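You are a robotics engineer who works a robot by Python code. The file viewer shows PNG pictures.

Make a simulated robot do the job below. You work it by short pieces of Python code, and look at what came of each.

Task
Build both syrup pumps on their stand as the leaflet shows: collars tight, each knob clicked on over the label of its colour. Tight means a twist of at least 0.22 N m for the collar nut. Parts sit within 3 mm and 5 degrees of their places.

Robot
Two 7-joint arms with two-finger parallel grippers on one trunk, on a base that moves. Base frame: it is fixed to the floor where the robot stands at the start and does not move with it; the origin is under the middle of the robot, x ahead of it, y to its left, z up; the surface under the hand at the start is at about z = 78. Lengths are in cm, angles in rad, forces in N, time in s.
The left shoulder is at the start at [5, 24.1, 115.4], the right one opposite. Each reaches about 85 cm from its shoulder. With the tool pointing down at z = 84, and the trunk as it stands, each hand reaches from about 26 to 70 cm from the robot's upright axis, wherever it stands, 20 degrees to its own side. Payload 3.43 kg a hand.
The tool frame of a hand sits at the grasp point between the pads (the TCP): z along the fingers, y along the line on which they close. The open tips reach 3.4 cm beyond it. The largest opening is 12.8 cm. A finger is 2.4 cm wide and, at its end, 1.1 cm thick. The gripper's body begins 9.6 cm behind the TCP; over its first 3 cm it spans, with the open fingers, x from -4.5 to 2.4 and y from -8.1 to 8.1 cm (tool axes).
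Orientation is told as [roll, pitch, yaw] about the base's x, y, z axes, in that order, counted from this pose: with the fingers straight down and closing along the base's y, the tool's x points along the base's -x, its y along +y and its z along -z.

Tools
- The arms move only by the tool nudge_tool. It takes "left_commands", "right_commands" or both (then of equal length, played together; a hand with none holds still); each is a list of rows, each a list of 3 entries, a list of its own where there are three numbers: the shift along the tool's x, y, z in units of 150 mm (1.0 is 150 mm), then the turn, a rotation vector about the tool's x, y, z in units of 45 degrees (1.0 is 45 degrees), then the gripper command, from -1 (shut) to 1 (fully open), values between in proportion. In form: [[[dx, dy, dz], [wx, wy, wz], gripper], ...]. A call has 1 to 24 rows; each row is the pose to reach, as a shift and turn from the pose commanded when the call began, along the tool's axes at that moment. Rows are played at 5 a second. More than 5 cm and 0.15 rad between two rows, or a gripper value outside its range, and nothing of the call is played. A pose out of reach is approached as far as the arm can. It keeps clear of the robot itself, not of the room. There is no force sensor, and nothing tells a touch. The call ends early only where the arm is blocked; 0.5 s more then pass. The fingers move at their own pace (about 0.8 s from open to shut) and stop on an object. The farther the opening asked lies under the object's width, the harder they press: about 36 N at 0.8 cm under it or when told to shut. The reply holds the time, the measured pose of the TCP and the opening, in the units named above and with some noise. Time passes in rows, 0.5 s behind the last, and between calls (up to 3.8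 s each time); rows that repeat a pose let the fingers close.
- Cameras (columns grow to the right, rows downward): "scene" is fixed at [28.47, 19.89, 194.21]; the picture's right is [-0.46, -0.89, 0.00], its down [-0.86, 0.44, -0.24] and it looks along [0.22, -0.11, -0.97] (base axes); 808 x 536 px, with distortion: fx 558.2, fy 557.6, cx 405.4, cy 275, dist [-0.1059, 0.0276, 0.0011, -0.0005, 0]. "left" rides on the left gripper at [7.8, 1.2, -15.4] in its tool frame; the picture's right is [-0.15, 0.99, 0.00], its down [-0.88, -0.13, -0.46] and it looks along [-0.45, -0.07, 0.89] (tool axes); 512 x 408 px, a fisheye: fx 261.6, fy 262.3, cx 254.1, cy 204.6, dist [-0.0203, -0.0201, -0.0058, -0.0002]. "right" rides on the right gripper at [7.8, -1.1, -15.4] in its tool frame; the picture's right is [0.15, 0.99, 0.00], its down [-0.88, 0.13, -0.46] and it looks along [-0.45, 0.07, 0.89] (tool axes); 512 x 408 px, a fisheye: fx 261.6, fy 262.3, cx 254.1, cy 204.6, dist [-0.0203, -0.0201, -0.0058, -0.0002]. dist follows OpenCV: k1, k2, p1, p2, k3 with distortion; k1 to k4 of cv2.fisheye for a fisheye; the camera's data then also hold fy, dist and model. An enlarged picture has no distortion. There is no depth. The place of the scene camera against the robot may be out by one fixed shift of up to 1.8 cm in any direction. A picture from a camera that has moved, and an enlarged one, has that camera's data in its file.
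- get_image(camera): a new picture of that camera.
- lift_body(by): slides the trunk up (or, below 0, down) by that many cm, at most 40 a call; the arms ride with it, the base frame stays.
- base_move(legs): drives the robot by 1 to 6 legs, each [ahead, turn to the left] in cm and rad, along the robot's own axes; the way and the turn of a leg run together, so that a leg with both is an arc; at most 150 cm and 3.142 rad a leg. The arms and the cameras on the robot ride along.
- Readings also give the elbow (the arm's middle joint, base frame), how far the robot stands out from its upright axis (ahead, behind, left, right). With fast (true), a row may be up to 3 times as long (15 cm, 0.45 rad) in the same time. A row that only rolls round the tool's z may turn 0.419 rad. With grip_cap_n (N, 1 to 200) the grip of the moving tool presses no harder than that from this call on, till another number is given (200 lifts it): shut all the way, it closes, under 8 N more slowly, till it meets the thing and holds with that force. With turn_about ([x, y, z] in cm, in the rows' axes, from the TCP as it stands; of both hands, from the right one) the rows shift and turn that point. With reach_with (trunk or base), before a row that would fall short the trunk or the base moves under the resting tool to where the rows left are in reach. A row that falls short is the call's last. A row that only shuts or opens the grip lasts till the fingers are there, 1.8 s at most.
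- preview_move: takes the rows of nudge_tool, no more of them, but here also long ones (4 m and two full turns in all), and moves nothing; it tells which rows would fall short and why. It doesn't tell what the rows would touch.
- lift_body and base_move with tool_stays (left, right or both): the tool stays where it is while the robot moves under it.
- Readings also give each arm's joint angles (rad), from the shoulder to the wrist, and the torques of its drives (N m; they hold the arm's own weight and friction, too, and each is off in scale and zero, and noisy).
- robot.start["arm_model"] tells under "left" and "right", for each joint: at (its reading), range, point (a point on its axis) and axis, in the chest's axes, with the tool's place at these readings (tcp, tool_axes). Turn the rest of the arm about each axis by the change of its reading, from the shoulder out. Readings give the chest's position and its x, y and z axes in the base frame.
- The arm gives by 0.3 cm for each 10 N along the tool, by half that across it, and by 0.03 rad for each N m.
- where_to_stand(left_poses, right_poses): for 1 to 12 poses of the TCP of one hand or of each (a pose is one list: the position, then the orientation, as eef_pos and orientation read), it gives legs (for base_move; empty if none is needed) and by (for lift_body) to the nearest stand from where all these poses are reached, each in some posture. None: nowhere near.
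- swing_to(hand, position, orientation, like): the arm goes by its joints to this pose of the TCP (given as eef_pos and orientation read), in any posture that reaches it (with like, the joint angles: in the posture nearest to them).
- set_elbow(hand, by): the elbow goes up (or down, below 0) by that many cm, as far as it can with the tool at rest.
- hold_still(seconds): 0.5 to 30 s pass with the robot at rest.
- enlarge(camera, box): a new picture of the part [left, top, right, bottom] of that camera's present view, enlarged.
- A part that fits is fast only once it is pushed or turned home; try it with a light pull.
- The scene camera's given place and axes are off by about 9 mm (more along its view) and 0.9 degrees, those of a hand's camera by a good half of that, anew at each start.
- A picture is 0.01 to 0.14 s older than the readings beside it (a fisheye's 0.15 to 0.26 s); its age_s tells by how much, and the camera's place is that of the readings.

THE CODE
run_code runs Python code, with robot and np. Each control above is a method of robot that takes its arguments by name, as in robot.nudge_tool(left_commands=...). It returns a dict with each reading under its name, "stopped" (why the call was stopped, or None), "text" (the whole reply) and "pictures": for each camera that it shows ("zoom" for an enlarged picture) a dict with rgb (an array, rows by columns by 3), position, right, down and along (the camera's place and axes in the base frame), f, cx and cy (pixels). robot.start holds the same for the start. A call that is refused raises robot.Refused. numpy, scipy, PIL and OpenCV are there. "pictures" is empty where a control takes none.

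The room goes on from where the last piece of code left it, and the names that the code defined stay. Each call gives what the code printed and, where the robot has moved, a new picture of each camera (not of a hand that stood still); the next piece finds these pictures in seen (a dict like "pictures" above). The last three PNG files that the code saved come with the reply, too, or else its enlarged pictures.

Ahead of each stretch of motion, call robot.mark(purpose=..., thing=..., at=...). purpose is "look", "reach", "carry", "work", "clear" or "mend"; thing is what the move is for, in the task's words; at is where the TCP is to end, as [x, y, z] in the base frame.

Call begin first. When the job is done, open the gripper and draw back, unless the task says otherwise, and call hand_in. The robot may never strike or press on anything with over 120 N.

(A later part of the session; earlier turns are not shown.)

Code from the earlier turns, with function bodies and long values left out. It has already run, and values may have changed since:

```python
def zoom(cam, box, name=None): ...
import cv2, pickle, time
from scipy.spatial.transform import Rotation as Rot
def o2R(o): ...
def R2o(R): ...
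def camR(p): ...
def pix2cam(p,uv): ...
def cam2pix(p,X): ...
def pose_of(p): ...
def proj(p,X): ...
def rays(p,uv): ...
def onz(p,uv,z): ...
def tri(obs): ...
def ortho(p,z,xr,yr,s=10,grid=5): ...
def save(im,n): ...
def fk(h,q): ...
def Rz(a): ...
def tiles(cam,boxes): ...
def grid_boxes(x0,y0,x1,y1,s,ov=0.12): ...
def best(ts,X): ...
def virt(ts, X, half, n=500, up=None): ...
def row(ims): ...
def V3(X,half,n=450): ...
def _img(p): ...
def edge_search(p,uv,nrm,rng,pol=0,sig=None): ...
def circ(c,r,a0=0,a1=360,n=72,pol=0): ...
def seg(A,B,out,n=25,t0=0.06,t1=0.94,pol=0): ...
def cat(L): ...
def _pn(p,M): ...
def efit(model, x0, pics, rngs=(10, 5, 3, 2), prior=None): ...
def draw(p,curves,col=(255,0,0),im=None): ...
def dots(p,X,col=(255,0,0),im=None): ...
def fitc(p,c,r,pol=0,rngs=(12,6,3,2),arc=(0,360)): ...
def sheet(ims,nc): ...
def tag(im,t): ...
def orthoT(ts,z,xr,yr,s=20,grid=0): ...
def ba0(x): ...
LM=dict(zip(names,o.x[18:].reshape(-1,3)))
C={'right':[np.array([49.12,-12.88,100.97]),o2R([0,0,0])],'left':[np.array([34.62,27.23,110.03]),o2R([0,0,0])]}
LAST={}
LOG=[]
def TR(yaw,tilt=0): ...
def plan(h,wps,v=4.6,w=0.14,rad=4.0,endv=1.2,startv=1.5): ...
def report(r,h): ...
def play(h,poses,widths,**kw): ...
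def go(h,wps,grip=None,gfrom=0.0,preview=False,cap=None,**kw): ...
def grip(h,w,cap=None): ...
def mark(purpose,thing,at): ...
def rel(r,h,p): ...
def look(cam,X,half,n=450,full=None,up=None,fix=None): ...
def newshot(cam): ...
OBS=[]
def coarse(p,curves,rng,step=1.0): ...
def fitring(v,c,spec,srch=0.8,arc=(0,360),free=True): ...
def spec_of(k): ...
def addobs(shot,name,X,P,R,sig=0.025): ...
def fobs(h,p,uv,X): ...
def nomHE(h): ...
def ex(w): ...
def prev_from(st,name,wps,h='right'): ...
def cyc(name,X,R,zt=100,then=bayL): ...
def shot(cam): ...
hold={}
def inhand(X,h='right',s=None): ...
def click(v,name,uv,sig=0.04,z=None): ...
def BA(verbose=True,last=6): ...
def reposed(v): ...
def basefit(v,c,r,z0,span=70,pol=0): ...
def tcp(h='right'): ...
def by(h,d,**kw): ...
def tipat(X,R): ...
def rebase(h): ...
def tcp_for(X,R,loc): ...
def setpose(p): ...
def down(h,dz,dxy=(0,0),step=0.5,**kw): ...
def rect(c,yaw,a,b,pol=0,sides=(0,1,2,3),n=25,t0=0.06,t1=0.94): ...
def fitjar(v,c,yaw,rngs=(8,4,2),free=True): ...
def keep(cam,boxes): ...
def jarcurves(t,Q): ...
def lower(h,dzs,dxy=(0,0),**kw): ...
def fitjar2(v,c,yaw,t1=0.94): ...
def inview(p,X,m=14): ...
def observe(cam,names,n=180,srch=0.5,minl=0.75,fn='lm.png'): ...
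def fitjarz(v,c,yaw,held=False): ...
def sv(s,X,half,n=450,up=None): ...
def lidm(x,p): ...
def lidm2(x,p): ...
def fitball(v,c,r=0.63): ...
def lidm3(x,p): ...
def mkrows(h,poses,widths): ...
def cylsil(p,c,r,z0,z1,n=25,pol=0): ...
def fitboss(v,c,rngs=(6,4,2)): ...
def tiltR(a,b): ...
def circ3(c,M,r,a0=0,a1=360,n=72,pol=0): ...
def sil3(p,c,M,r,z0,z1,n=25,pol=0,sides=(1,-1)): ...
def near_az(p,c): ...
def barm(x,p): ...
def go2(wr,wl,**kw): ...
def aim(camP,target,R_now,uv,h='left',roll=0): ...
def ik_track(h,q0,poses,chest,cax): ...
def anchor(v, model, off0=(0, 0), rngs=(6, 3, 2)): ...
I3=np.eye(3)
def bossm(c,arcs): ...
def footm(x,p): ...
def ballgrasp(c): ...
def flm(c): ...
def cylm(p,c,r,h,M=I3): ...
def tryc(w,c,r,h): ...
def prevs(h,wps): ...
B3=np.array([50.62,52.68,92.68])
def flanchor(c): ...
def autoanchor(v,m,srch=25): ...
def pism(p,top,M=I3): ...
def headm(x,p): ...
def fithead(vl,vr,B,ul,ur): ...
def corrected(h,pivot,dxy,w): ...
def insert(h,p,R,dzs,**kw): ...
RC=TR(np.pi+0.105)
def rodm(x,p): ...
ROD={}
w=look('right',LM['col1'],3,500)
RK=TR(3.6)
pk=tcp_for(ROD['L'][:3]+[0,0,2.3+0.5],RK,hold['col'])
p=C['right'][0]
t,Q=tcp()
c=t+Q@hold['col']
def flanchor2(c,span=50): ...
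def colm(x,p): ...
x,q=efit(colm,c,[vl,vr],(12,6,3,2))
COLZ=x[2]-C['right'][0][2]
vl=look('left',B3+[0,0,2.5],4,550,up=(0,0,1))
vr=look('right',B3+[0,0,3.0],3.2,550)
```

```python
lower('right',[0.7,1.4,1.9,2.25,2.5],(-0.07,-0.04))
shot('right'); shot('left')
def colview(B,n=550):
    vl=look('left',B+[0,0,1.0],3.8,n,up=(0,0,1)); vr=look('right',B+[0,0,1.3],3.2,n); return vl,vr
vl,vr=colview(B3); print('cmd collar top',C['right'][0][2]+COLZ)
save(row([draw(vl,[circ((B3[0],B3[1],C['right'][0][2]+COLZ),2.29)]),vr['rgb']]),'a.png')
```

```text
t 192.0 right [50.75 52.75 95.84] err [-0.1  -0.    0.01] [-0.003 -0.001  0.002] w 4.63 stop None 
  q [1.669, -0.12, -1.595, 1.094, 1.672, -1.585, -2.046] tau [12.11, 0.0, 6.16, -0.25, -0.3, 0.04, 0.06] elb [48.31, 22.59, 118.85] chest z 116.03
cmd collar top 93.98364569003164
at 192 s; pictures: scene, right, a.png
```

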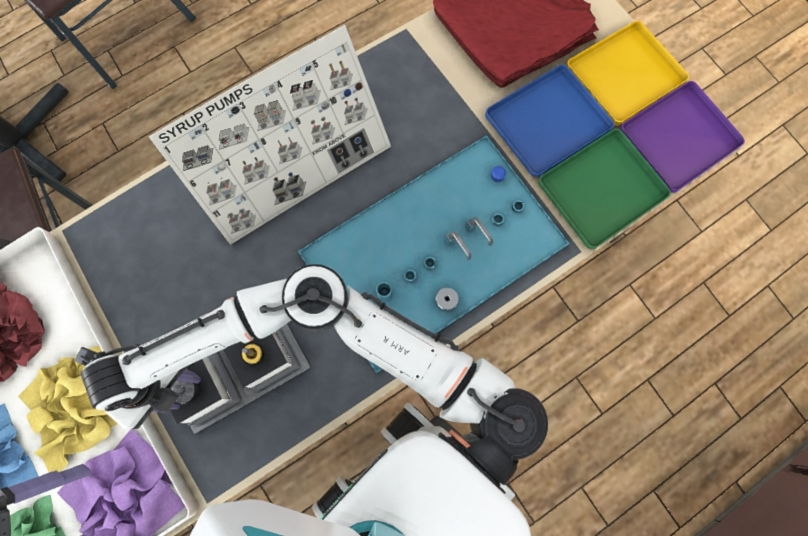

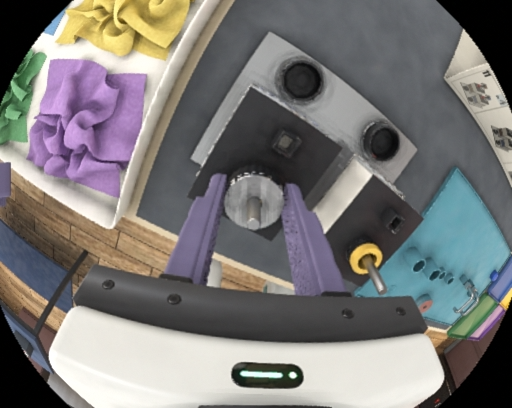

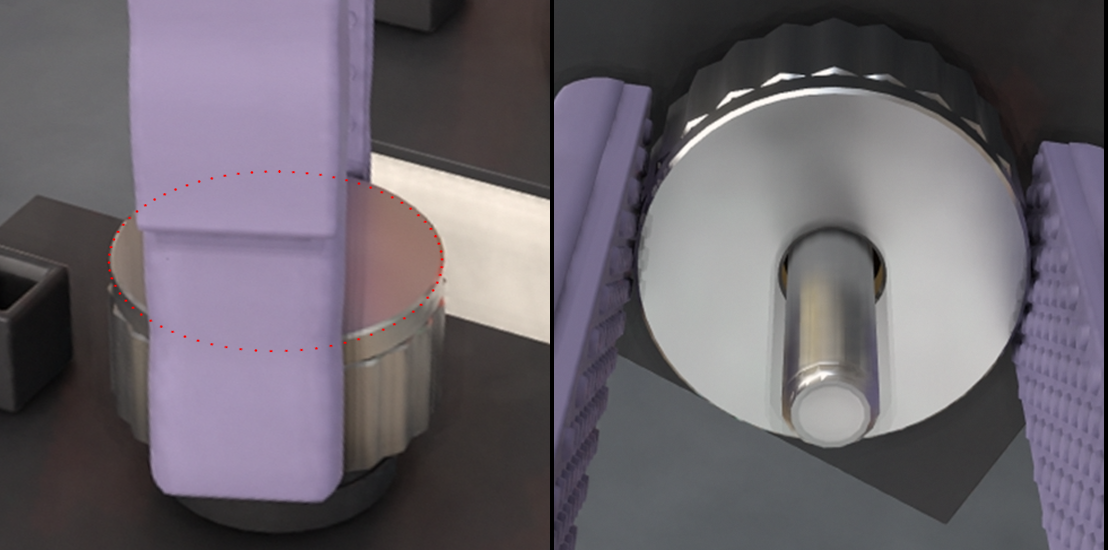

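```python
def turnrows(h,ang,dz,piv,step=0.40,z0=0.0):
    # ang>0: clockwise seen from above, about the vertical through tool point piv
    p,R=C[h]; c=p+R@np.array(piv,float); n=int(np.ceil(abs(ang)/step)); out=[]
    for i in range(1,n+1):
        Q=Rz(-ang*i/n); out.append((c+Q@(p-c)-[0,0,z0*min(1,i/2)+dz*i/n],Q@R,0))
    return out
def coltop(B,z0):
    shot('left'); v=look('left',np.array([B[0],B[1],z0-0.8]),3.8,500,up=(0,0,1)); return v
def allow(): return [l.split(':')[1] for l in LAST['text'].split('\n') if 'allow' in l]
rows=turnrows('right',4.7,0.25,hold['col'],z0=0.1)
print(robot.preview_move(right_commands=mkrows('right',rows,[0]*len(rows)))['text'])
mark('work','collar nut',rows[-1][0])
play('right',rows,[0]*len(rows),grip_cap_n=15); print(allow())
shot('right'); shot('left'); vl,vr=colview(B3); print('cmd collar top',C['right'][0][2]+COLZ)
save(row([draw(vl,[circ((B3[0],B3[1],C['right'][0][2]+COLZ),2.29)]),vr['rgb']]),'a.png')
```

```text
right hand would fall short: row 10, 11, 12 (row 10: joint 7 at its end (1 is at the shoulder); short by 0.0 cm and 1.396 rad; another posture of the arm reaches the last pose; with reach_with the robot looks for a place from which the rows are in reach)
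t 195.1 right [50.48 52.87 95.67] err [-0.16  0.03  0.19] [-0.002  0.001 -0.005] w 4.63 stop None 
  q [1.831, -0.147, -1.852, 1.096, 1.951, -1.419, 2.623] tau [11.21, 1.3, 4.72, -1.08, -0.08, 0.07, 0.14] elb [47.16, 23.21, 123.05] chest z 115.71
[' [0.349, -5.585]']
cmd collar top 93.63364569003164
at 195 s; pictures: scene, right, a.png
```

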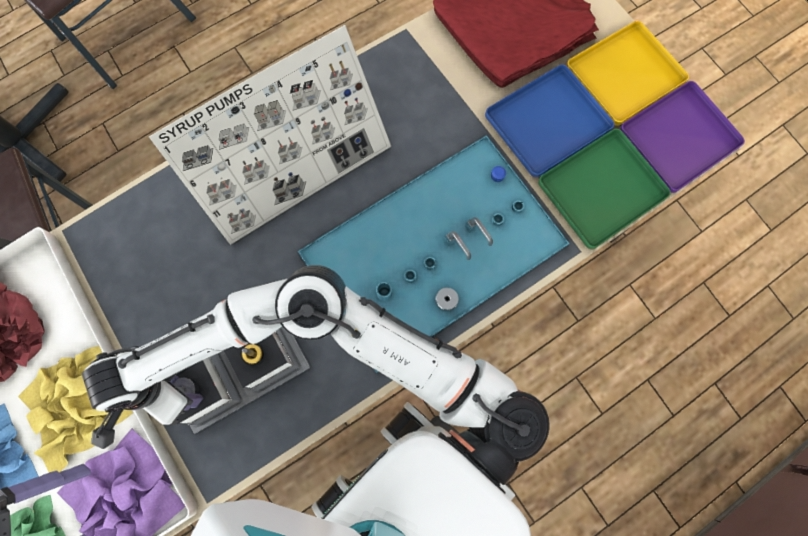

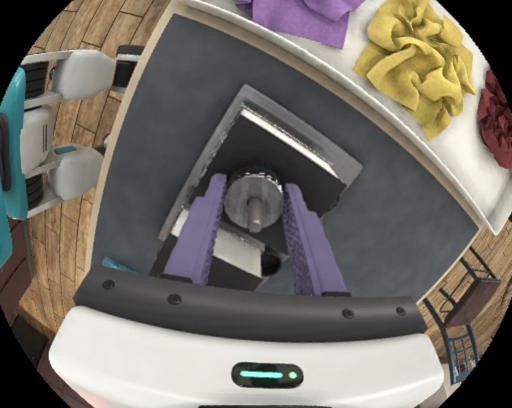

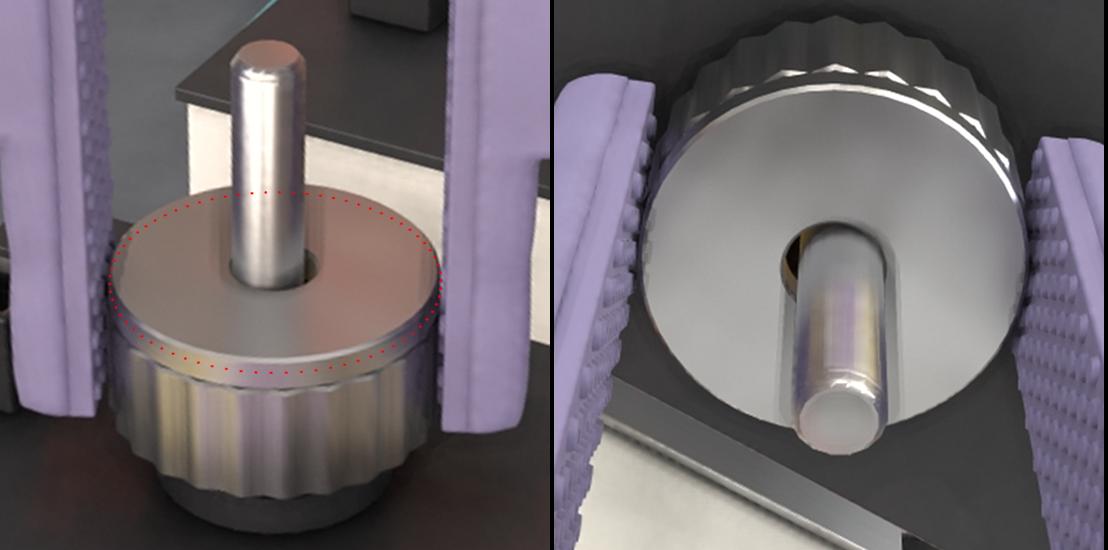

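```python
def colheight(B,z0,rodtop,show=None):
    shot('left'); v=look('left',np.array([B[0],B[1],z0+0.6]),4.2,600,up=(0,0,1))
    m=lambda p:sil3(p,rodtop,I3,0.495,-2.2,-0.3,20)+[circ(rodtop,0.37,near_az(p,B)+130,near_az(p,B)+230,30)]
    an=autoanchor(v,m,12); a=near_az(v,B)
    mc=lambda x,p:[circ((x[0],x[1],x[2]),2.25,a-45,a+45,40),circ((x[0],x[1],x[2]),2.25,a+115,a+160,15),circ((x[0],x[1],x[2]),2.25,a+200,a+245,15)]
    o=coarse(v,mc([B[0],B[1],z0],v),25,1); z1=z0-o[1]/(v['f']/np.linalg.norm(pose_of(v)[0]-B))/0.87
    x,q=efit(mc,[B[0],B[1],z1],[v],(4,2),prior=lambda y:(y[:2]-B[:2])*300)
    print('collar top %.3f'%x[2],q,an); return x[2],draw(v,mc(x,v)+m(v))
zc,im=colheight(B3,93.8,ROD['L'][:3])
AX=(C['right'][0]+C['right'][1]@hold['col'])[:2]; print('axis (cmd)',AX)
def regrip(ang,ztcp,w=5.4,cap=15):
    p,R=C['right']; n=int(np.ceil(ang/0.41)); tgt=np.array([AX[0],AX[1],ztcp])
    rows=[(p,R,0)]+[(p+(tgt-p)*min(1,i/2),Rz(ang*i/n)@R,0) for i in range(1,n+1)]; rows.append(rows[-1])
    return play('right',rows,[w]*(n+1)+[0],grip_cap_n=cap)
mark('work','collar nut',[AX[0],AX[1],95.8])
regrip(4.7,95.8)
rows=turnrows('right',4.7,0.23,(0,0,0),z0=0.06)
play('right',rows,[0]*len(rows)); print(allow())
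zc2,im2=colheight(B3,zc-0.22,ROD['L'][:3]); save(row([im,im2]),'a.png')
```

```text
collar top 93.886 {'inl': 0.76, 'rms': 0.41, 'n': 72} (array([-2.2,  2.6]), 0.97)
axis (cmd) [50.703 52.694]
t 199.4 right [50.52 52.65 95.67] err [-0.18 -0.04 -0.13] [-0.004  0.     0.   ] w 4.65 stop None 
  q [1.681, -0.117, -1.613, 1.105, 1.693, -1.576, -2.039] tau [13.45, 0.08, 6.8, -0.69, -0.24, -0.09, -0.07] elb [48.67, 22.61, 119.16] chest z 115.67
t 202.2 right [50.69 52.63 95.52] err [-0.01 -0.06  0.01] [-0.007 -0.001  0.002] w 4.65 stop None 
  q [1.827, -0.143, -1.845, 1.101, 1.939, -1.428, 2.62] tau [12.27, 1.42, 6.29, -1.32, -0.25, 0.85, 0.13] elb [47.56, 23.44, 122.72] chest z 115.64
[' [0.349, -5.585]']
collar top 93.679 {'inl': 0.94, 'rms': 0.38, 'n': 72} (array([3.6, 4. ]), 0.97)
at 202 s; pictures: scene, a.png
```

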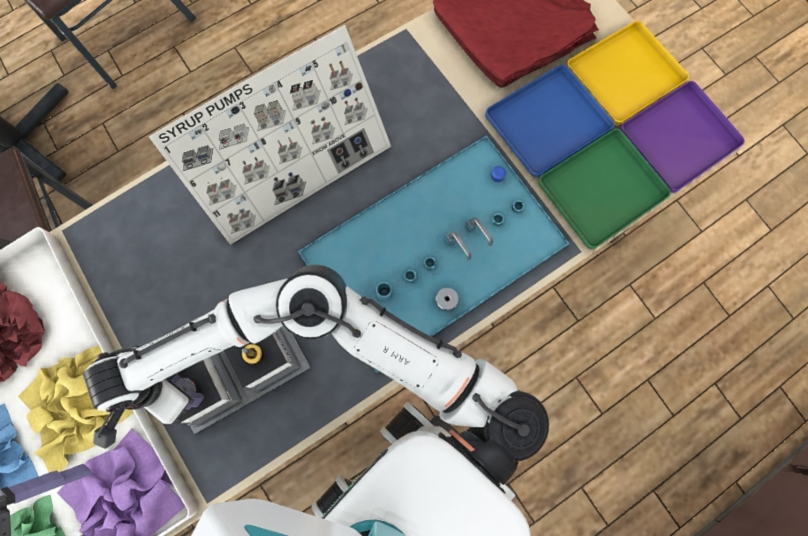

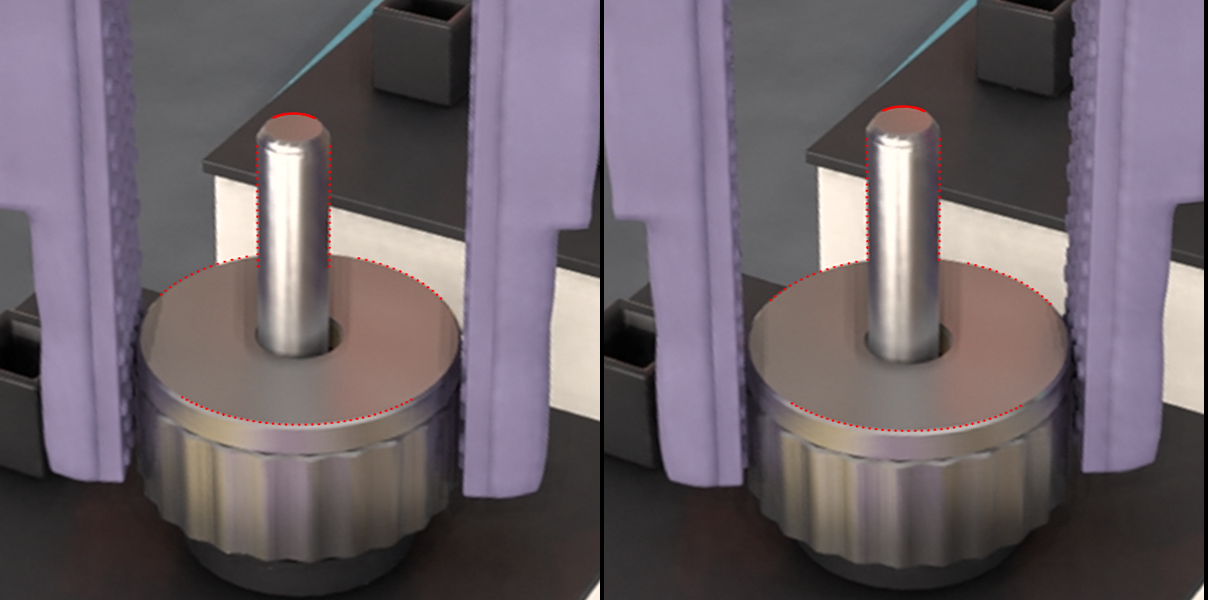

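```python
def stroke(B,rod,zprev,ztcp,ang=4.7,cap=15,back=4.7):
    mark('work','collar nut',[AX[0],AX[1],ztcp-0.25])
    regrip(back,ztcp,cap=cap)
    rows=turnrows('right',ang,0.046*ang,(0,0,0),z0=0.04)
    play('right',rows,[0]*len(rows))
    z,im=colheight(B,zprev-0.15,rod); print('sank %.3f'%(zprev-z)); return z,im
AX=AX+[-0.02,0.04]
zc3,im=stroke(B3,ROD['L'][:3],zc2,95.75); shot('right'); vr=look('right',B3+[0,0,1.3],3.2,600); save(row([im,vr['rgb']]),'a.png')
```

```text
t 206.6 right [50.64 52.72 95.65] err [-0.04 -0.01 -0.1 ] [-0.003 -0.001 -0.002] w 4.64 stop None 
  q [1.682, -0.117, -1.614, 1.105, 1.695, -1.573, -2.039] tau [13.37, 0.95, 6.89, -0.09, -0.08, 0.11, -0.04] elb [48.12, 22.64, 119.14] chest z 115.68
t 209.4 right [50.64 52.66 95.36] err [-0.04 -0.07 -0.13] [-0.002 -0.001  0.001] w 4.64 stop None 
  q [1.833, -0.141, -1.854, 1.108, 1.95, -1.414, 2.621] tau [13.28, 1.64, 6.72, -1.35, -0.13, 0.4, 0.14] elb [47.25, 23.27, 123.12] chest z 115.66
collar top 93.447 {'inl': 0.94, 'rms': 0.43, 'n': 72} (array([0.9, 2.3]), 0.99)
sank 0.232
at 209 s; pictures: scene, a.png
```

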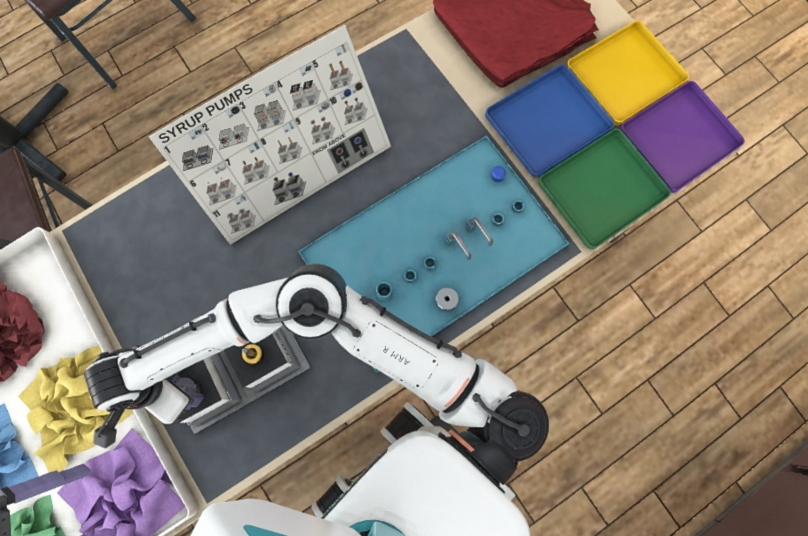

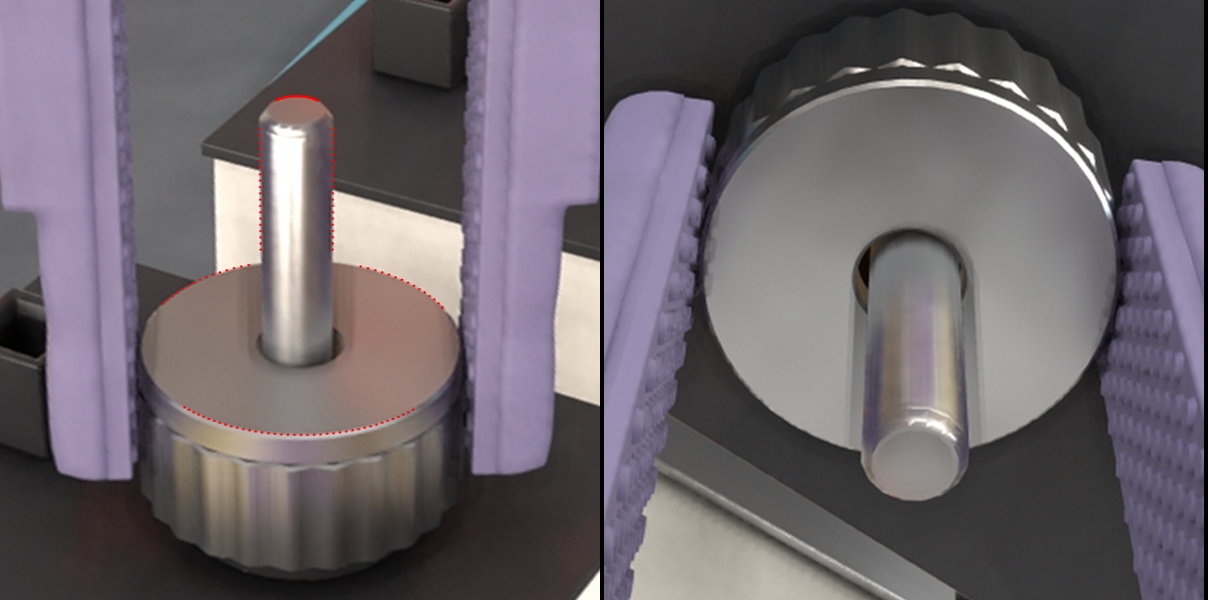

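```python
mark('work','collar nut',[AX[0],AX[1],95.5])
regrip(4.7,95.72,cap=12)
def turn(ang,pitch=0.046,z0=0,step=0.4):
    rows=turnrows('right',ang,pitch*ang,(0,0,0),step=step,z0=z0); play('right',rows,[0]*len(rows)); return LAST['right_joint torques'][6]
done=0
for a in (2.3,0.8,0.8,0.8):
    tq=turn(a,z0=0.04 if done==0 else 0); done+=a
    if tq>0.24: break
print('turned',done,'tau7',tq)
zc4,im=colheight(B3,zc3-0.046*done,ROD['L'][:3]); shot('right'); vr=look('right',B3+[0,0,1.3],3.2,600); save(row([im,vr['rgb']]),'a.png')
```

```text
t 214.0 right [50.72 52.8  95.57] err [ 0.04  0.07 -0.15] [-0.006 -0.002 -0.001] w 4.62 stop None 
  q [1.674, -0.12, -1.604, 1.1, 1.681, -1.581, -2.039] tau [13.34, 0.5, 6.98, -0.08, -0.08, 0.04, 0.02] elb [48.34, 23.11, 119.06] chest z 115.77
t 215.6 right [50.68 52.68 95.51] err [-0.   -0.05 -0.06] [0.    0.    0.002] w 4.63 stop None 
  q [1.726, -0.119, -1.684, 1.107, 1.768, -1.522, 0.255] tau [12.53, 0.61, 6.65, -1.11, -0.22, 0.01, -0.04] elb [48.25, 22.78, 120.04] chest z 115.71
t 216.6 right [50.66 52.68 95.47] err [-0.02 -0.05 -0.07] [-0.001 -0.     0.004] w 4.63 stop None 
  q [1.749, -0.122, -1.723, 1.107, 1.806, -1.497, 1.047] tau [12.69, 0.89, 7.31, -0.19, 0.23, 0.34, 0.15] elb [48.3, 22.76, 120.61] chest z 115.75
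t 217.4 right [50.6  52.63 95.41] err [-0.08 -0.1  -0.09] [-0.003 -0.003  0.002] w 4.63 stop None 
  q [1.789, -0.131, -1.789, 1.11, 1.873, -1.456, 1.84] tau [12.47, 1.25, 6.68, -0.54, 0.09, 0.31, 0.11] elb [47.83, 22.89, 121.74] chest z 115.81
t 218.5 right [50.6  52.65 95.38] err [-0.08 -0.08 -0.08] [-0.003 -0.004 -0.003] w 4.63 stop None 
  q [1.812, -0.136, -1.833, 1.114, 1.913, -1.422, 2.637] tau [12.52, 1.24, 6.99, -1.38, -0.02, 0.21, 0.07] elb [47.72, 22.85, 122.8] chest z 116.08
turned 4.699999999999999 tau7 0.07
collar top 93.224 {'inl': 0.96, 'rms': 0.26, 'n': 72} (array([-1. ,  4.9]), 1.0)
at 218 s; pictures: scene, a.png
```

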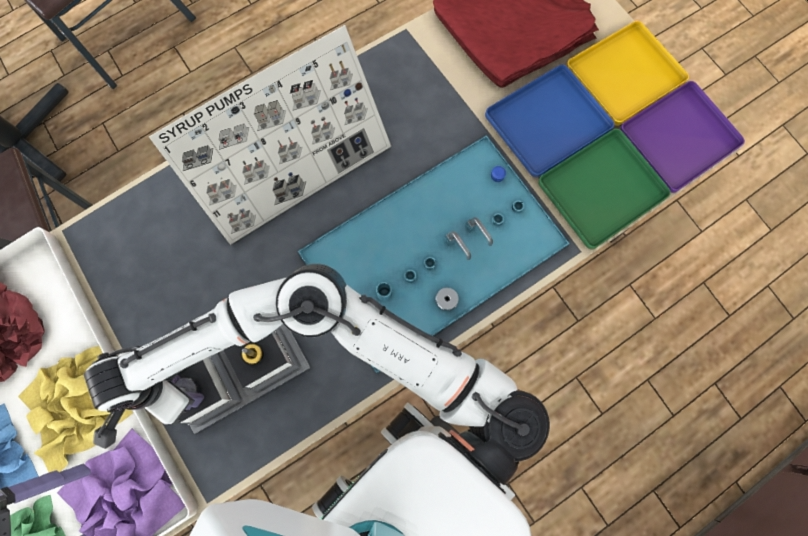

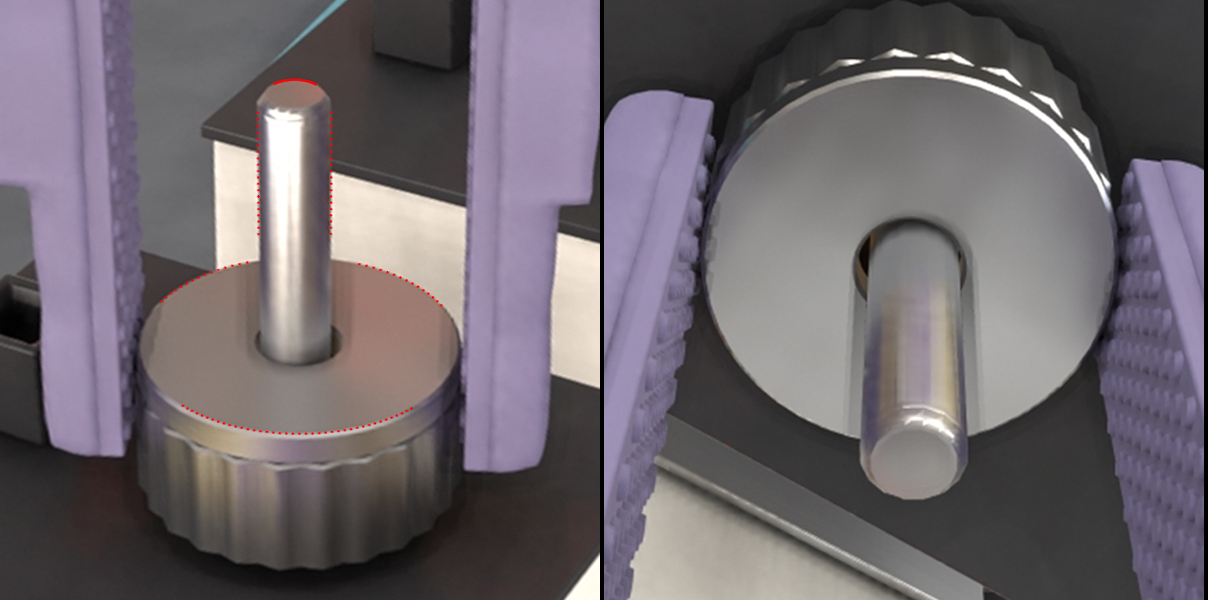

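```python
mark('work','collar nut',[AX[0],AX[1],95.6])
regrip(4.7,95.75,w=5.25,cap=12)
done=0
for a in (0.8,0.8,0.8,0.8,0.8,0.7):
    tq=turn(a,z0=0.03 if done==0 else 0); done+=a
    if tq>0.22: break
print('turned',done,'tau7',tq)
shot('right'); vr=look('right',B3+[0,0,1.3],3.2,600); save(vr['rgb'],'a.png')
```

```text
t 222.6 right [50.53 52.67 95.63] err [-0.15 -0.06 -0.12] [-0.005 -0.004  0.005] w 4.63 stop None 
  q [1.67, -0.119, -1.599, 1.103, 1.674, -1.583, -2.04] tau [13.1, 0.34, 6.73, -0.12, -0.1, -0.04, 0.01] elb [48.15, 22.82, 118.86] chest z 115.73
t 223.6 right [50.56 52.64 95.61] err [-0.12 -0.09 -0.07] [-0.005  0.001  0.005] w 4.61 stop None 
  q [1.688, -0.12, -1.63, 1.096, 1.71, -1.564, -1.25] tau [13.02, 0.64, 7.49, -0.51, -0.17, 0.83, 0.17] elb [48.2, 22.88, 119.31] chest z 115.82
t 224.5 right [50.52 52.78 95.54] err [-0.16  0.05 -0.11] [-0.001 -0.     0.008] w 4.58 stop None 
  q [1.703, -0.117, -1.653, 1.112, 1.73, -1.541, -0.447] tau [12.8, 0.41, 6.93, -0.76, -0.23, -0.26, 0.39] elb [48.29, 22.79, 119.56] chest z 115.81
turned 1.6 tau7 0.39
at 224 s; pictures: scene, right, a.png
```

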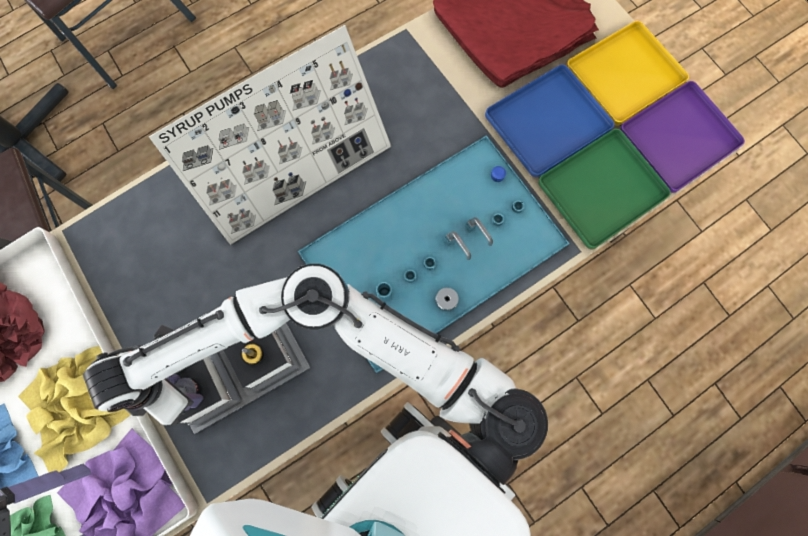

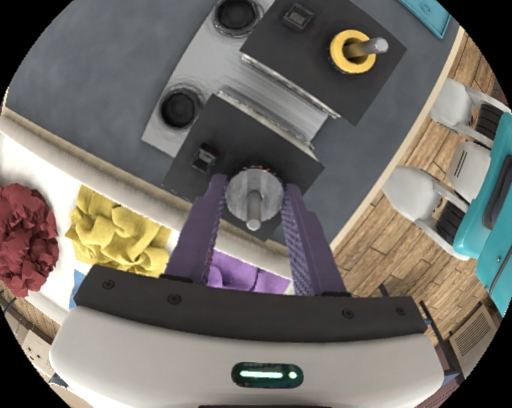

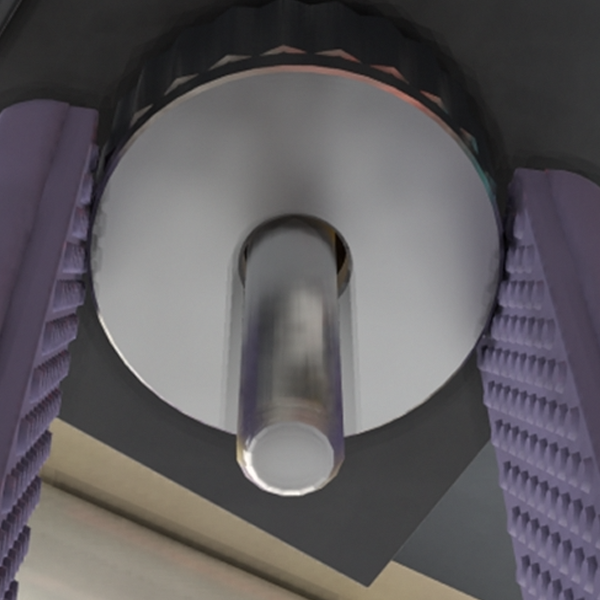

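```python
def ribs(B):
    shot('right'); t,Q=tcp(); v=look('right',np.array([B[0],B[1],93.0]),3.0,600)
    x,q,im=fitring(v,(B[0],B[1],93.17),[(2.29,0)],0.4,(near_az(v,B)-70,near_az(v,B)+70))
    a0=np.radians(near_az(v,B)); a=a0+np.radians(np.arange(-40,40,0.25)); zz=93.17-np.linspace(0,2.4,60)
    P=np.stack([x[0]+2.33*np.cos(a)[None]+0*zz[:,None],x[1]+2.33*np.sin(a)[None]+0*zz[:,None],zz[:,None]+0*a[None]],-1)
    uv=proj(v,P.reshape(-1,3)).astype(np.float32).reshape(60,-1,2)
    s=cv2.remap(v['rgb'],uv[...,0],uv[...,1],cv2.INTER_CUBIC); return cv2.resize(np.clip(s*1.8,0,255).astype(np.uint8),None,fx=3,fy=2)
r0=ribs(B3)
rows=turnrows('right',0.25,0.0,(0,0,0),step=0.07); rows=[(C['right'][0],C['right'][1],0)]+rows
play('right',rows,[0]*len(rows),grip_cap_n=19)
r1=ribs(B3); save(np.concatenate([r0,r1]),'a.png')
```

```text
t 225.9 right [50.54 52.78 95.54] err [-0.14  0.05 -0.11] [-0.001 -0.002  0.007] w 4.67 stop None 
  q [1.702, -0.117, -1.651, 1.11, 1.728, -1.543, -0.194] tau [13.05, 0.79, 7.13, -0.46, -0.01, -0.05, 0.33] elb [48.29, 22.79, 119.56] chest z 115.81
at 226 s; pictures: scene, right, a.png
```

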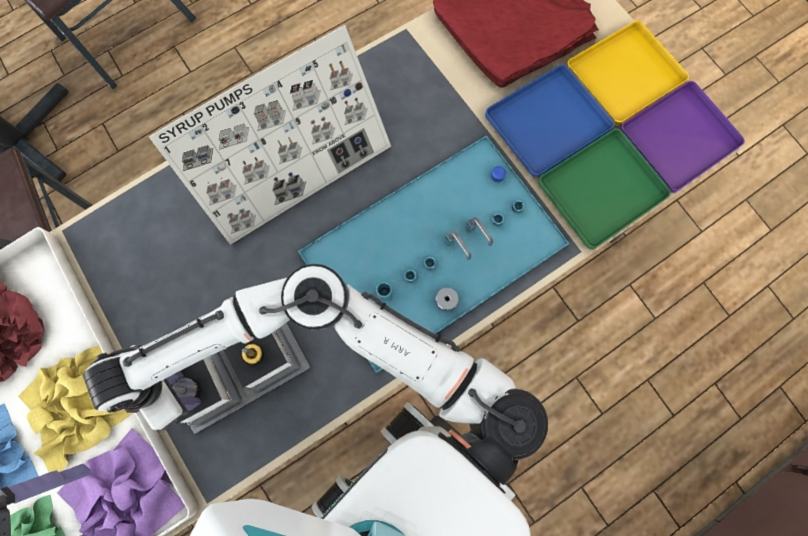

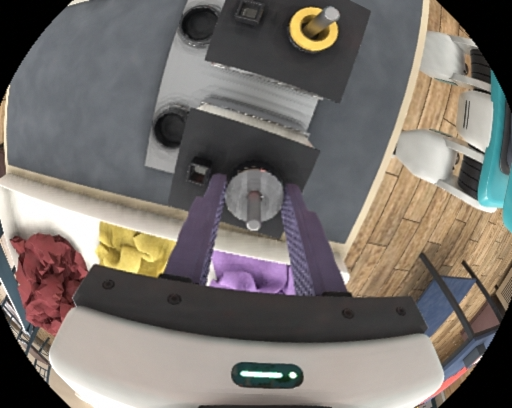

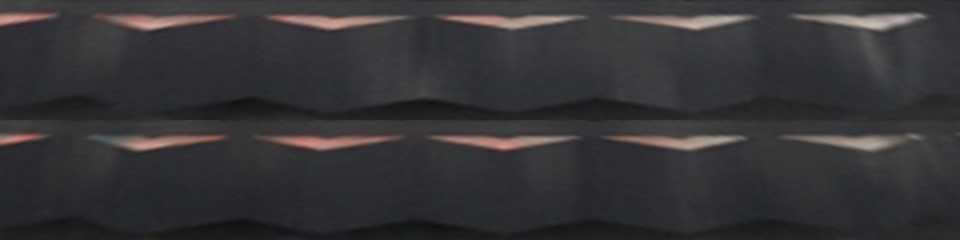

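```python
rows=turnrows('right',0.13,0.0,(0,0,0),step=0.045); rows=[(C['right'][0],C['right'][1],0)]*2+rows
play('right',rows,[0]*len(rows),grip_cap_n=30)
r2=ribs(B3); save(np.concatenate([r1,r2]),'a.png')
```

```text
t 227.1 right [50.62 52.83 95.62] err [-0.06  0.1  -0.03] [ 0.001 -0.002  0.015] w 4.54 stop None 
  q [1.719, -0.12, -1.676, 1.107, 1.754, -1.527, -0.075] tau [12.76, 1.03, 6.85, -0.7, -0.05, -0.32, 0.29] elb [48.11, 22.66, 120.09] chest z 115.77
at 227 s; pictures: scene, right, a.png
```

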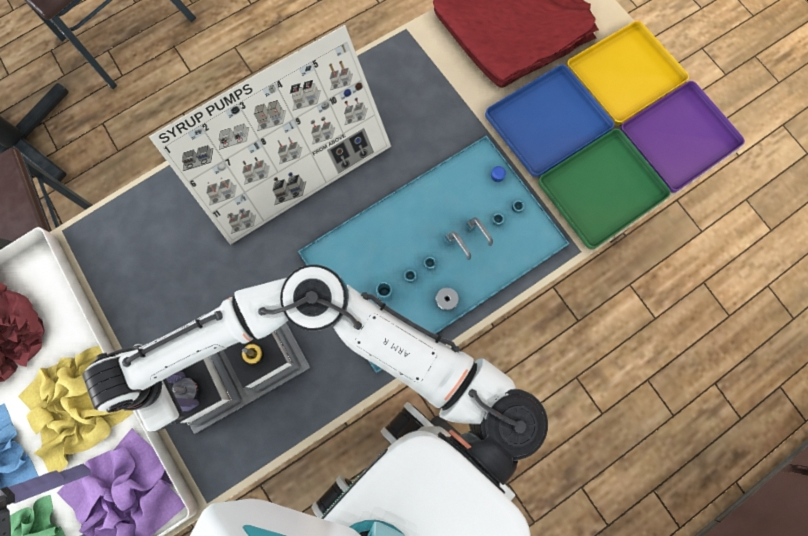

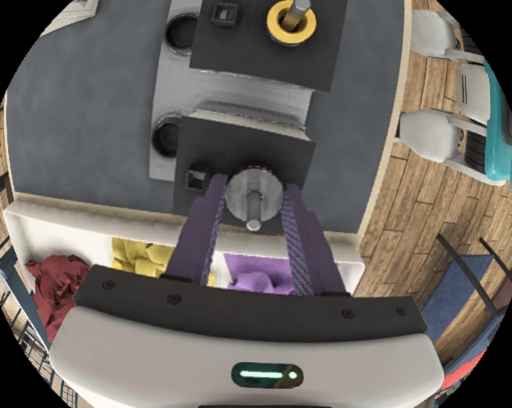

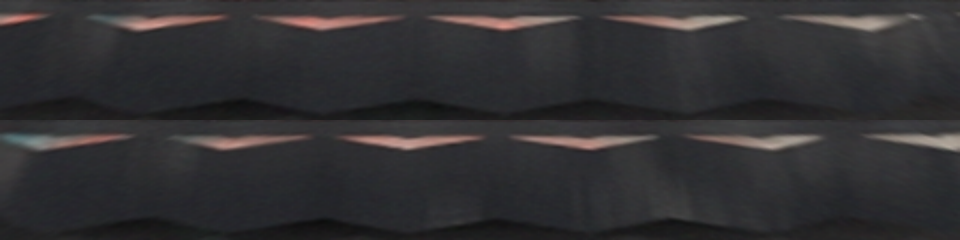

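```python
def fkworld(L,h='right'):
    p,R,_=fk(h,L[h+'_joint angles']); A=np.array(L['chest axes']).T
    return np.array(L['chest position'])+A@p, A@R
cy=[3.6,3.6,3.6,-1.1,3.6,-1.1,3.6,-1.1,3.6,1.3,0.5,-0.3,-1.1,3.6,2.8,2.0,1.75,1.62]
for L,y in zip(LOG[-18:],cy):
    p,R=fkworld(L); e=Rot.from_matrix(R@TR(y).T).as_rotvec(); e2=Rot.from_matrix(o2R(L['right_orientation'])@TR(y).T).as_rotvec()
    print(L['time'],y,'fk yaw err %.4f  read %.4f'%(e[2],e2[2]),'tau7',L['right_joint torques'][6],'w',L['right_grip_width'])
t7=np.array([L['right_joint torques'][6] for L in LOG[:-18]]); print(t7.mean(),t7.std())
t7=np.array([L['left_joint torques'][6] for L in LOG[-40:]]); print(t7.mean(),t7.std())
```

```text
189.2 3.6 fk yaw err 0.0023  read 0.0022 tau7 0.1 w 4.63
190.7 3.6 fk yaw err 0.0013  read 0.0022 tau7 0.07 w 4.63
192.0 3.6 fk yaw err 0.0014  read 0.0022 tau7 0.06 w 4.63
195.1 -1.1 fk yaw err -0.0048  read -0.0050 tau7 0.14 w 4.63
199.4 3.6 fk yaw err 0.0006  read 0.0002 tau7 -0.07 w 4.65
202.2 -1.1 fk yaw err 0.0025  read 0.0020 tau7 0.13 w 4.65
206.6 3.6 fk yaw err 0.0005  read -0.0018 tau7 -0.04 w 4.64
209.4 -1.1 fk yaw err 0.0021  read 0.0010 tau7 0.14 w 4.64
214.0 3.6 fk yaw err -0.0004  read -0.0008 tau7 0.02 w 4.62
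215.6 1.3 fk yaw err -0.0005  read 0.0020 tau7 -0.04 w 4.63
216.6 0.5 fk yaw err 0.0016  read 0.0040 tau7 0.15 w 4.63
217.4 -0.3 fk yaw err 0.0011  read 0.0020 tau7 0.11 w 4.63
218.5 -1.1 fk yaw err -0.0024  read -0.0030 tau7 0.07 w 4.63
222.6 3.6 fk yaw err 0.0030  read 0.0052 tau7 0.01 w 4.63
223.6 2.8 fk yaw err 0.0036  read 0.0050 tau7 0.17 w 4.61
224.5 2.0 fk yaw err 0.0104  read 0.0080 tau7 0.39 w 4.58
225.9 1.75 fk yaw err 0.0056  read 0.0070 tau7 0.33 w 4.67
227.1 1.62 fk yaw err 0.0123  read 0.0150 tau7 0.29 w 4.54
0.03419354838709677 0.04899687461275006
0.0685 0.018513508581573617
at 227 s; pictures: none, as the robot has not moved
```

```python
import inspect
s=shot('scene'); l=shot('left'); r_=shot('right')
save(s['rgb'],'a.png'); save(np.hstack([l['rgb'],r_['rgb']]),'b.png')
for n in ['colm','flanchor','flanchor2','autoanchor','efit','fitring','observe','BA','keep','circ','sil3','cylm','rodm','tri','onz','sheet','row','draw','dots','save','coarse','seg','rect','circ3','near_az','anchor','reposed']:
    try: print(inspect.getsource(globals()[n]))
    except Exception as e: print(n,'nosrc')
print({k:np.round(v,2) for k,v in LM.items()})
```

```text
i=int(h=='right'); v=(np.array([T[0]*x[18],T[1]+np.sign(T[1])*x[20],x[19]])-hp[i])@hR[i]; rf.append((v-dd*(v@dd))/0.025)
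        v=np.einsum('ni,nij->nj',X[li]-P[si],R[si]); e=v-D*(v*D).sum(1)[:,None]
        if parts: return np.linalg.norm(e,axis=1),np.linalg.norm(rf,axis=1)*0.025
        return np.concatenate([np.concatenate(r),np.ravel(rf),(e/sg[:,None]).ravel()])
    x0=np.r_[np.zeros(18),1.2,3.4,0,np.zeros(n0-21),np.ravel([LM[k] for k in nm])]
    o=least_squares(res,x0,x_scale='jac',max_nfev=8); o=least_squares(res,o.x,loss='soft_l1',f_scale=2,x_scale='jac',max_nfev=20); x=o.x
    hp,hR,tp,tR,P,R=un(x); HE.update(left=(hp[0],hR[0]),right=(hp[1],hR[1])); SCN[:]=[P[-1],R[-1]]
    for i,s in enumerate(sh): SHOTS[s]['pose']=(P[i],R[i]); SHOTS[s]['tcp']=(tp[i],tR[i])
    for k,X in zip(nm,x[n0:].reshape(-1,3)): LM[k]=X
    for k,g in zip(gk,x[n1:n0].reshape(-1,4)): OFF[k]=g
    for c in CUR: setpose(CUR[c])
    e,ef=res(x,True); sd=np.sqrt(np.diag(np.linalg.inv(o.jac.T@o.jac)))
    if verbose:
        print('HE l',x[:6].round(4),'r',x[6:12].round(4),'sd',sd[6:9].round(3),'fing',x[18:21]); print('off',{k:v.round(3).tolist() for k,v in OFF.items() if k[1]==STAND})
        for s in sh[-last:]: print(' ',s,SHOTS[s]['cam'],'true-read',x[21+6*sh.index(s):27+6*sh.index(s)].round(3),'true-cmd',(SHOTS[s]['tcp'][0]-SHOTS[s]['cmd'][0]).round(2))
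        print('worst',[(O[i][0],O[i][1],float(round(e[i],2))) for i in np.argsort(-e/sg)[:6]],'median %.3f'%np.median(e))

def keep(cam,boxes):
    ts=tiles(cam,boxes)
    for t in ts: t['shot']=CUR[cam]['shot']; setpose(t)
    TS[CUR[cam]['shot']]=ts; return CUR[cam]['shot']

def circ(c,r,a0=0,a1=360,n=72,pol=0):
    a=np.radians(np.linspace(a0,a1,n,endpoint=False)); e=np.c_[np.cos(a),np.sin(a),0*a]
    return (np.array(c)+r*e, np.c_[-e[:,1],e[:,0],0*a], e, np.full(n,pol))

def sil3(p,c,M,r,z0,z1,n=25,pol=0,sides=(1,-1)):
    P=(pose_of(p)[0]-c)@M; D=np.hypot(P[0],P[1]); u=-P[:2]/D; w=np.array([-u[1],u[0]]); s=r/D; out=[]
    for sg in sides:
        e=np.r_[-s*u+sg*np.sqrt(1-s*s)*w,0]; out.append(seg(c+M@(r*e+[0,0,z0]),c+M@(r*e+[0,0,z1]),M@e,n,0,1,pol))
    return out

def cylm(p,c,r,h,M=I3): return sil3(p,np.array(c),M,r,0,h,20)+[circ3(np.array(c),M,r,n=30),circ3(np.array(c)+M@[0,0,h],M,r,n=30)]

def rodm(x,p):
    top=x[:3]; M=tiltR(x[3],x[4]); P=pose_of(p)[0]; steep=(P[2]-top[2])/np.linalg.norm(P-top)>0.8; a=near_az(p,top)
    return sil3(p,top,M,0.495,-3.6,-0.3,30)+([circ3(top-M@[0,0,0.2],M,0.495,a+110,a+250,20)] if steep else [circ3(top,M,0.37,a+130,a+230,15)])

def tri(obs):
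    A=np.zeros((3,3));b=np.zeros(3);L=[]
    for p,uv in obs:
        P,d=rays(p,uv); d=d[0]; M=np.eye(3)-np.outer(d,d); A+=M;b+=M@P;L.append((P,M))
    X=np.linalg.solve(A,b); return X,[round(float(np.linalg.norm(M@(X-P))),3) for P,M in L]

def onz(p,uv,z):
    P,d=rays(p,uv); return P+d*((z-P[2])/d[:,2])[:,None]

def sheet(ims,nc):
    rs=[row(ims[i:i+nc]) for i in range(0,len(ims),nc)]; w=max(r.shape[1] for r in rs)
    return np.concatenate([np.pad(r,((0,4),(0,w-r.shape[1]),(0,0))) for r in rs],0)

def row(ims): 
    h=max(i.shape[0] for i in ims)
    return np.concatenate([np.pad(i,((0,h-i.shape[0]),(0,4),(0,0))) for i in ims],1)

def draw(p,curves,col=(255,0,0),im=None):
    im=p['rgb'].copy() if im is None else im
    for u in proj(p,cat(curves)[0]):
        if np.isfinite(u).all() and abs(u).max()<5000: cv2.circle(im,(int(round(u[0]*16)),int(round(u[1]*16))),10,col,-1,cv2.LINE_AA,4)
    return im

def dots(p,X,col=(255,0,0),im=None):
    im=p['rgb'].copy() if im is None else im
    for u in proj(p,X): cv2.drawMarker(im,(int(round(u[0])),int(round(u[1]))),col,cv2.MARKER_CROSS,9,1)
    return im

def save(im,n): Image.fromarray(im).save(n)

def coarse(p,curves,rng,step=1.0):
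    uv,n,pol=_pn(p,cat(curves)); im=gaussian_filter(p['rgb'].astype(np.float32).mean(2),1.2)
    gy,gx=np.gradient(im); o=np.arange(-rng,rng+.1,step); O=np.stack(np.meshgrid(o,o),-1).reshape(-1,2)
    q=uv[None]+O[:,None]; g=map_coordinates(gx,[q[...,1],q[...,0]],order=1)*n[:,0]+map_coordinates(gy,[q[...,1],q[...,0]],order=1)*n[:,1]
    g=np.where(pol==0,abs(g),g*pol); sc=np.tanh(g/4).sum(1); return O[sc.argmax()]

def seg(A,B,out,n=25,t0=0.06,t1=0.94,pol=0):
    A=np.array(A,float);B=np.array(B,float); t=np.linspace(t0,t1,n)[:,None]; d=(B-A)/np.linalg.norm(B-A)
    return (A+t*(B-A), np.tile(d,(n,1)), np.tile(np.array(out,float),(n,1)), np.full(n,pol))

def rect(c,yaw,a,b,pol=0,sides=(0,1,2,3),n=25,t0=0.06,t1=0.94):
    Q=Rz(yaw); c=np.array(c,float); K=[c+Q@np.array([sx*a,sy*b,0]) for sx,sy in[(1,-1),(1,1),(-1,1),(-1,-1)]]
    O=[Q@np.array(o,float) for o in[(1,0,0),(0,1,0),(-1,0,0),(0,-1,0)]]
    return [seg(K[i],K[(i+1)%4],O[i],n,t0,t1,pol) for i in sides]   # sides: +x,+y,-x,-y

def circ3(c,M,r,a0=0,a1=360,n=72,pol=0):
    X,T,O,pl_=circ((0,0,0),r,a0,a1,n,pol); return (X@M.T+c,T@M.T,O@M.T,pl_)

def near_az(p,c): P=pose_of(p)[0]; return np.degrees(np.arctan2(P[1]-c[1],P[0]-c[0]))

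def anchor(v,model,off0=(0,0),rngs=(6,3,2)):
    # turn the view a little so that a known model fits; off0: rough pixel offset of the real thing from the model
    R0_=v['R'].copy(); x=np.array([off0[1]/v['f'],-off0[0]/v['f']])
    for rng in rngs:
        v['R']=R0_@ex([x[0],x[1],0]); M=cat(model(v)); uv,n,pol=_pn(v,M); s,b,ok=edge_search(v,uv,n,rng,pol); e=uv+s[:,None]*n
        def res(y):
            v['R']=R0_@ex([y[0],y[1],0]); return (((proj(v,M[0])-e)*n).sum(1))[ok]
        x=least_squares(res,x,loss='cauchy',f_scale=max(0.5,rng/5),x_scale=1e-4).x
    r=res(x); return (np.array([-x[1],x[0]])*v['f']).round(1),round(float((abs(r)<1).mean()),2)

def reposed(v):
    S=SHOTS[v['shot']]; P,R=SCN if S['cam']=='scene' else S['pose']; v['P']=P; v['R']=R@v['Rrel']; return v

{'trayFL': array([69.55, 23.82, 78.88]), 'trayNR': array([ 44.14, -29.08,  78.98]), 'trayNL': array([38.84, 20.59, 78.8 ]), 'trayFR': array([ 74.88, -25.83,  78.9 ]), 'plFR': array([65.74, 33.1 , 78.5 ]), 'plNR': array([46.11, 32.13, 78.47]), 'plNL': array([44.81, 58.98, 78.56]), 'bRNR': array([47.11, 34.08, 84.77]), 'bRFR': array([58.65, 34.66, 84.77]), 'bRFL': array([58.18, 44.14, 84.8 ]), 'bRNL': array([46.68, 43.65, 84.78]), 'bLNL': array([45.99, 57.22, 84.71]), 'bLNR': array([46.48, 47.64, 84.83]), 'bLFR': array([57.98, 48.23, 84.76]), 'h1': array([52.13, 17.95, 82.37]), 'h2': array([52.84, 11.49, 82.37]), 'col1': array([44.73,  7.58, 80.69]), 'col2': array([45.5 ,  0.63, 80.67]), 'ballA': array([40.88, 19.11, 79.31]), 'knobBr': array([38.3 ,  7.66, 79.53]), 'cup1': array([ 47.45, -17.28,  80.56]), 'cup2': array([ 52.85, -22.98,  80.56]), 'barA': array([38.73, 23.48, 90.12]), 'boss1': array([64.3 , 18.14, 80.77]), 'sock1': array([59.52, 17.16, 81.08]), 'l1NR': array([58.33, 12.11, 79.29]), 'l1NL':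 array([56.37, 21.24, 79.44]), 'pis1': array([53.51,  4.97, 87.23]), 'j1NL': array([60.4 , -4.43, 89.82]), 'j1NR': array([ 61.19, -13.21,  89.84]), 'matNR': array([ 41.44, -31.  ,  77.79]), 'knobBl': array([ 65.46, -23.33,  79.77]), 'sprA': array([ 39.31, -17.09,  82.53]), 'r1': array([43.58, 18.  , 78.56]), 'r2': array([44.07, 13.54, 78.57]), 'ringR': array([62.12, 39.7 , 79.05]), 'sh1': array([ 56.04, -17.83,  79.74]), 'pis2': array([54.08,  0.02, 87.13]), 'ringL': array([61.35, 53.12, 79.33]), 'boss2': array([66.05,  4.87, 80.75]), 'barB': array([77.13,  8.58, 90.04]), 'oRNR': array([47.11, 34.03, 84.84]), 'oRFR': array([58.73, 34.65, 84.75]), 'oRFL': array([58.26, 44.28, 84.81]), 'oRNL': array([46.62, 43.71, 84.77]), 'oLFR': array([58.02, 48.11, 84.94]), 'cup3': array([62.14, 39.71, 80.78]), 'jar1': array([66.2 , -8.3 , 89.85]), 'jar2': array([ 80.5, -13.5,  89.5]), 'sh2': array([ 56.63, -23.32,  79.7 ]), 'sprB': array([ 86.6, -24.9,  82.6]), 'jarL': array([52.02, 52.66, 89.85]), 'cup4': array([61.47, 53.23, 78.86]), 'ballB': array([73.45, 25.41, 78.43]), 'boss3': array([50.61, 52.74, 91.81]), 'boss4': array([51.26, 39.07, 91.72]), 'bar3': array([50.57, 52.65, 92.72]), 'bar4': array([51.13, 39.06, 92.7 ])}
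at 227 s; pictures: a.png, b.png
```

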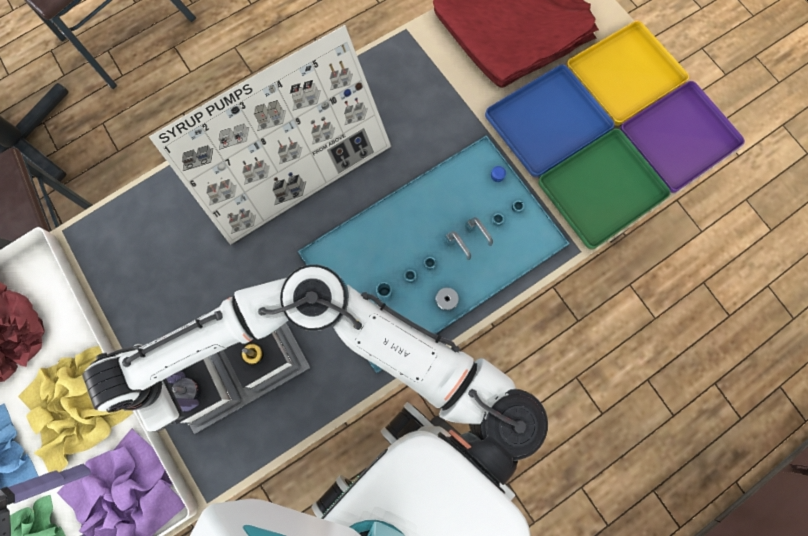

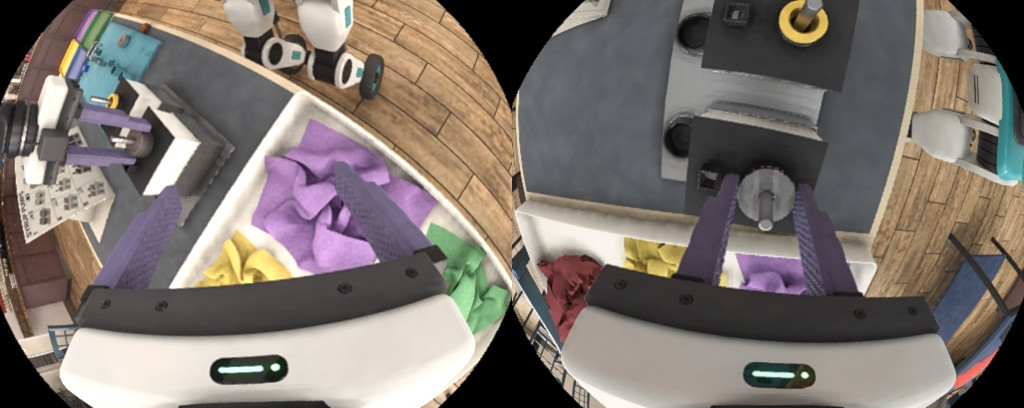

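```python
z1=robot.enlarge(camera='scene',box=[300,80,395,180])['pictures']['zoom']['rgb']
z2=robot.enlarge(camera='scene',box=[215,160,320,245])['pictures']['zoom']['rgb']
save(z1,'a.png'); save(z2,'b.png'); print(z1.shape)
```

```text
(539, 808, 3)
at 227 s; pictures: a.png, b.png
```

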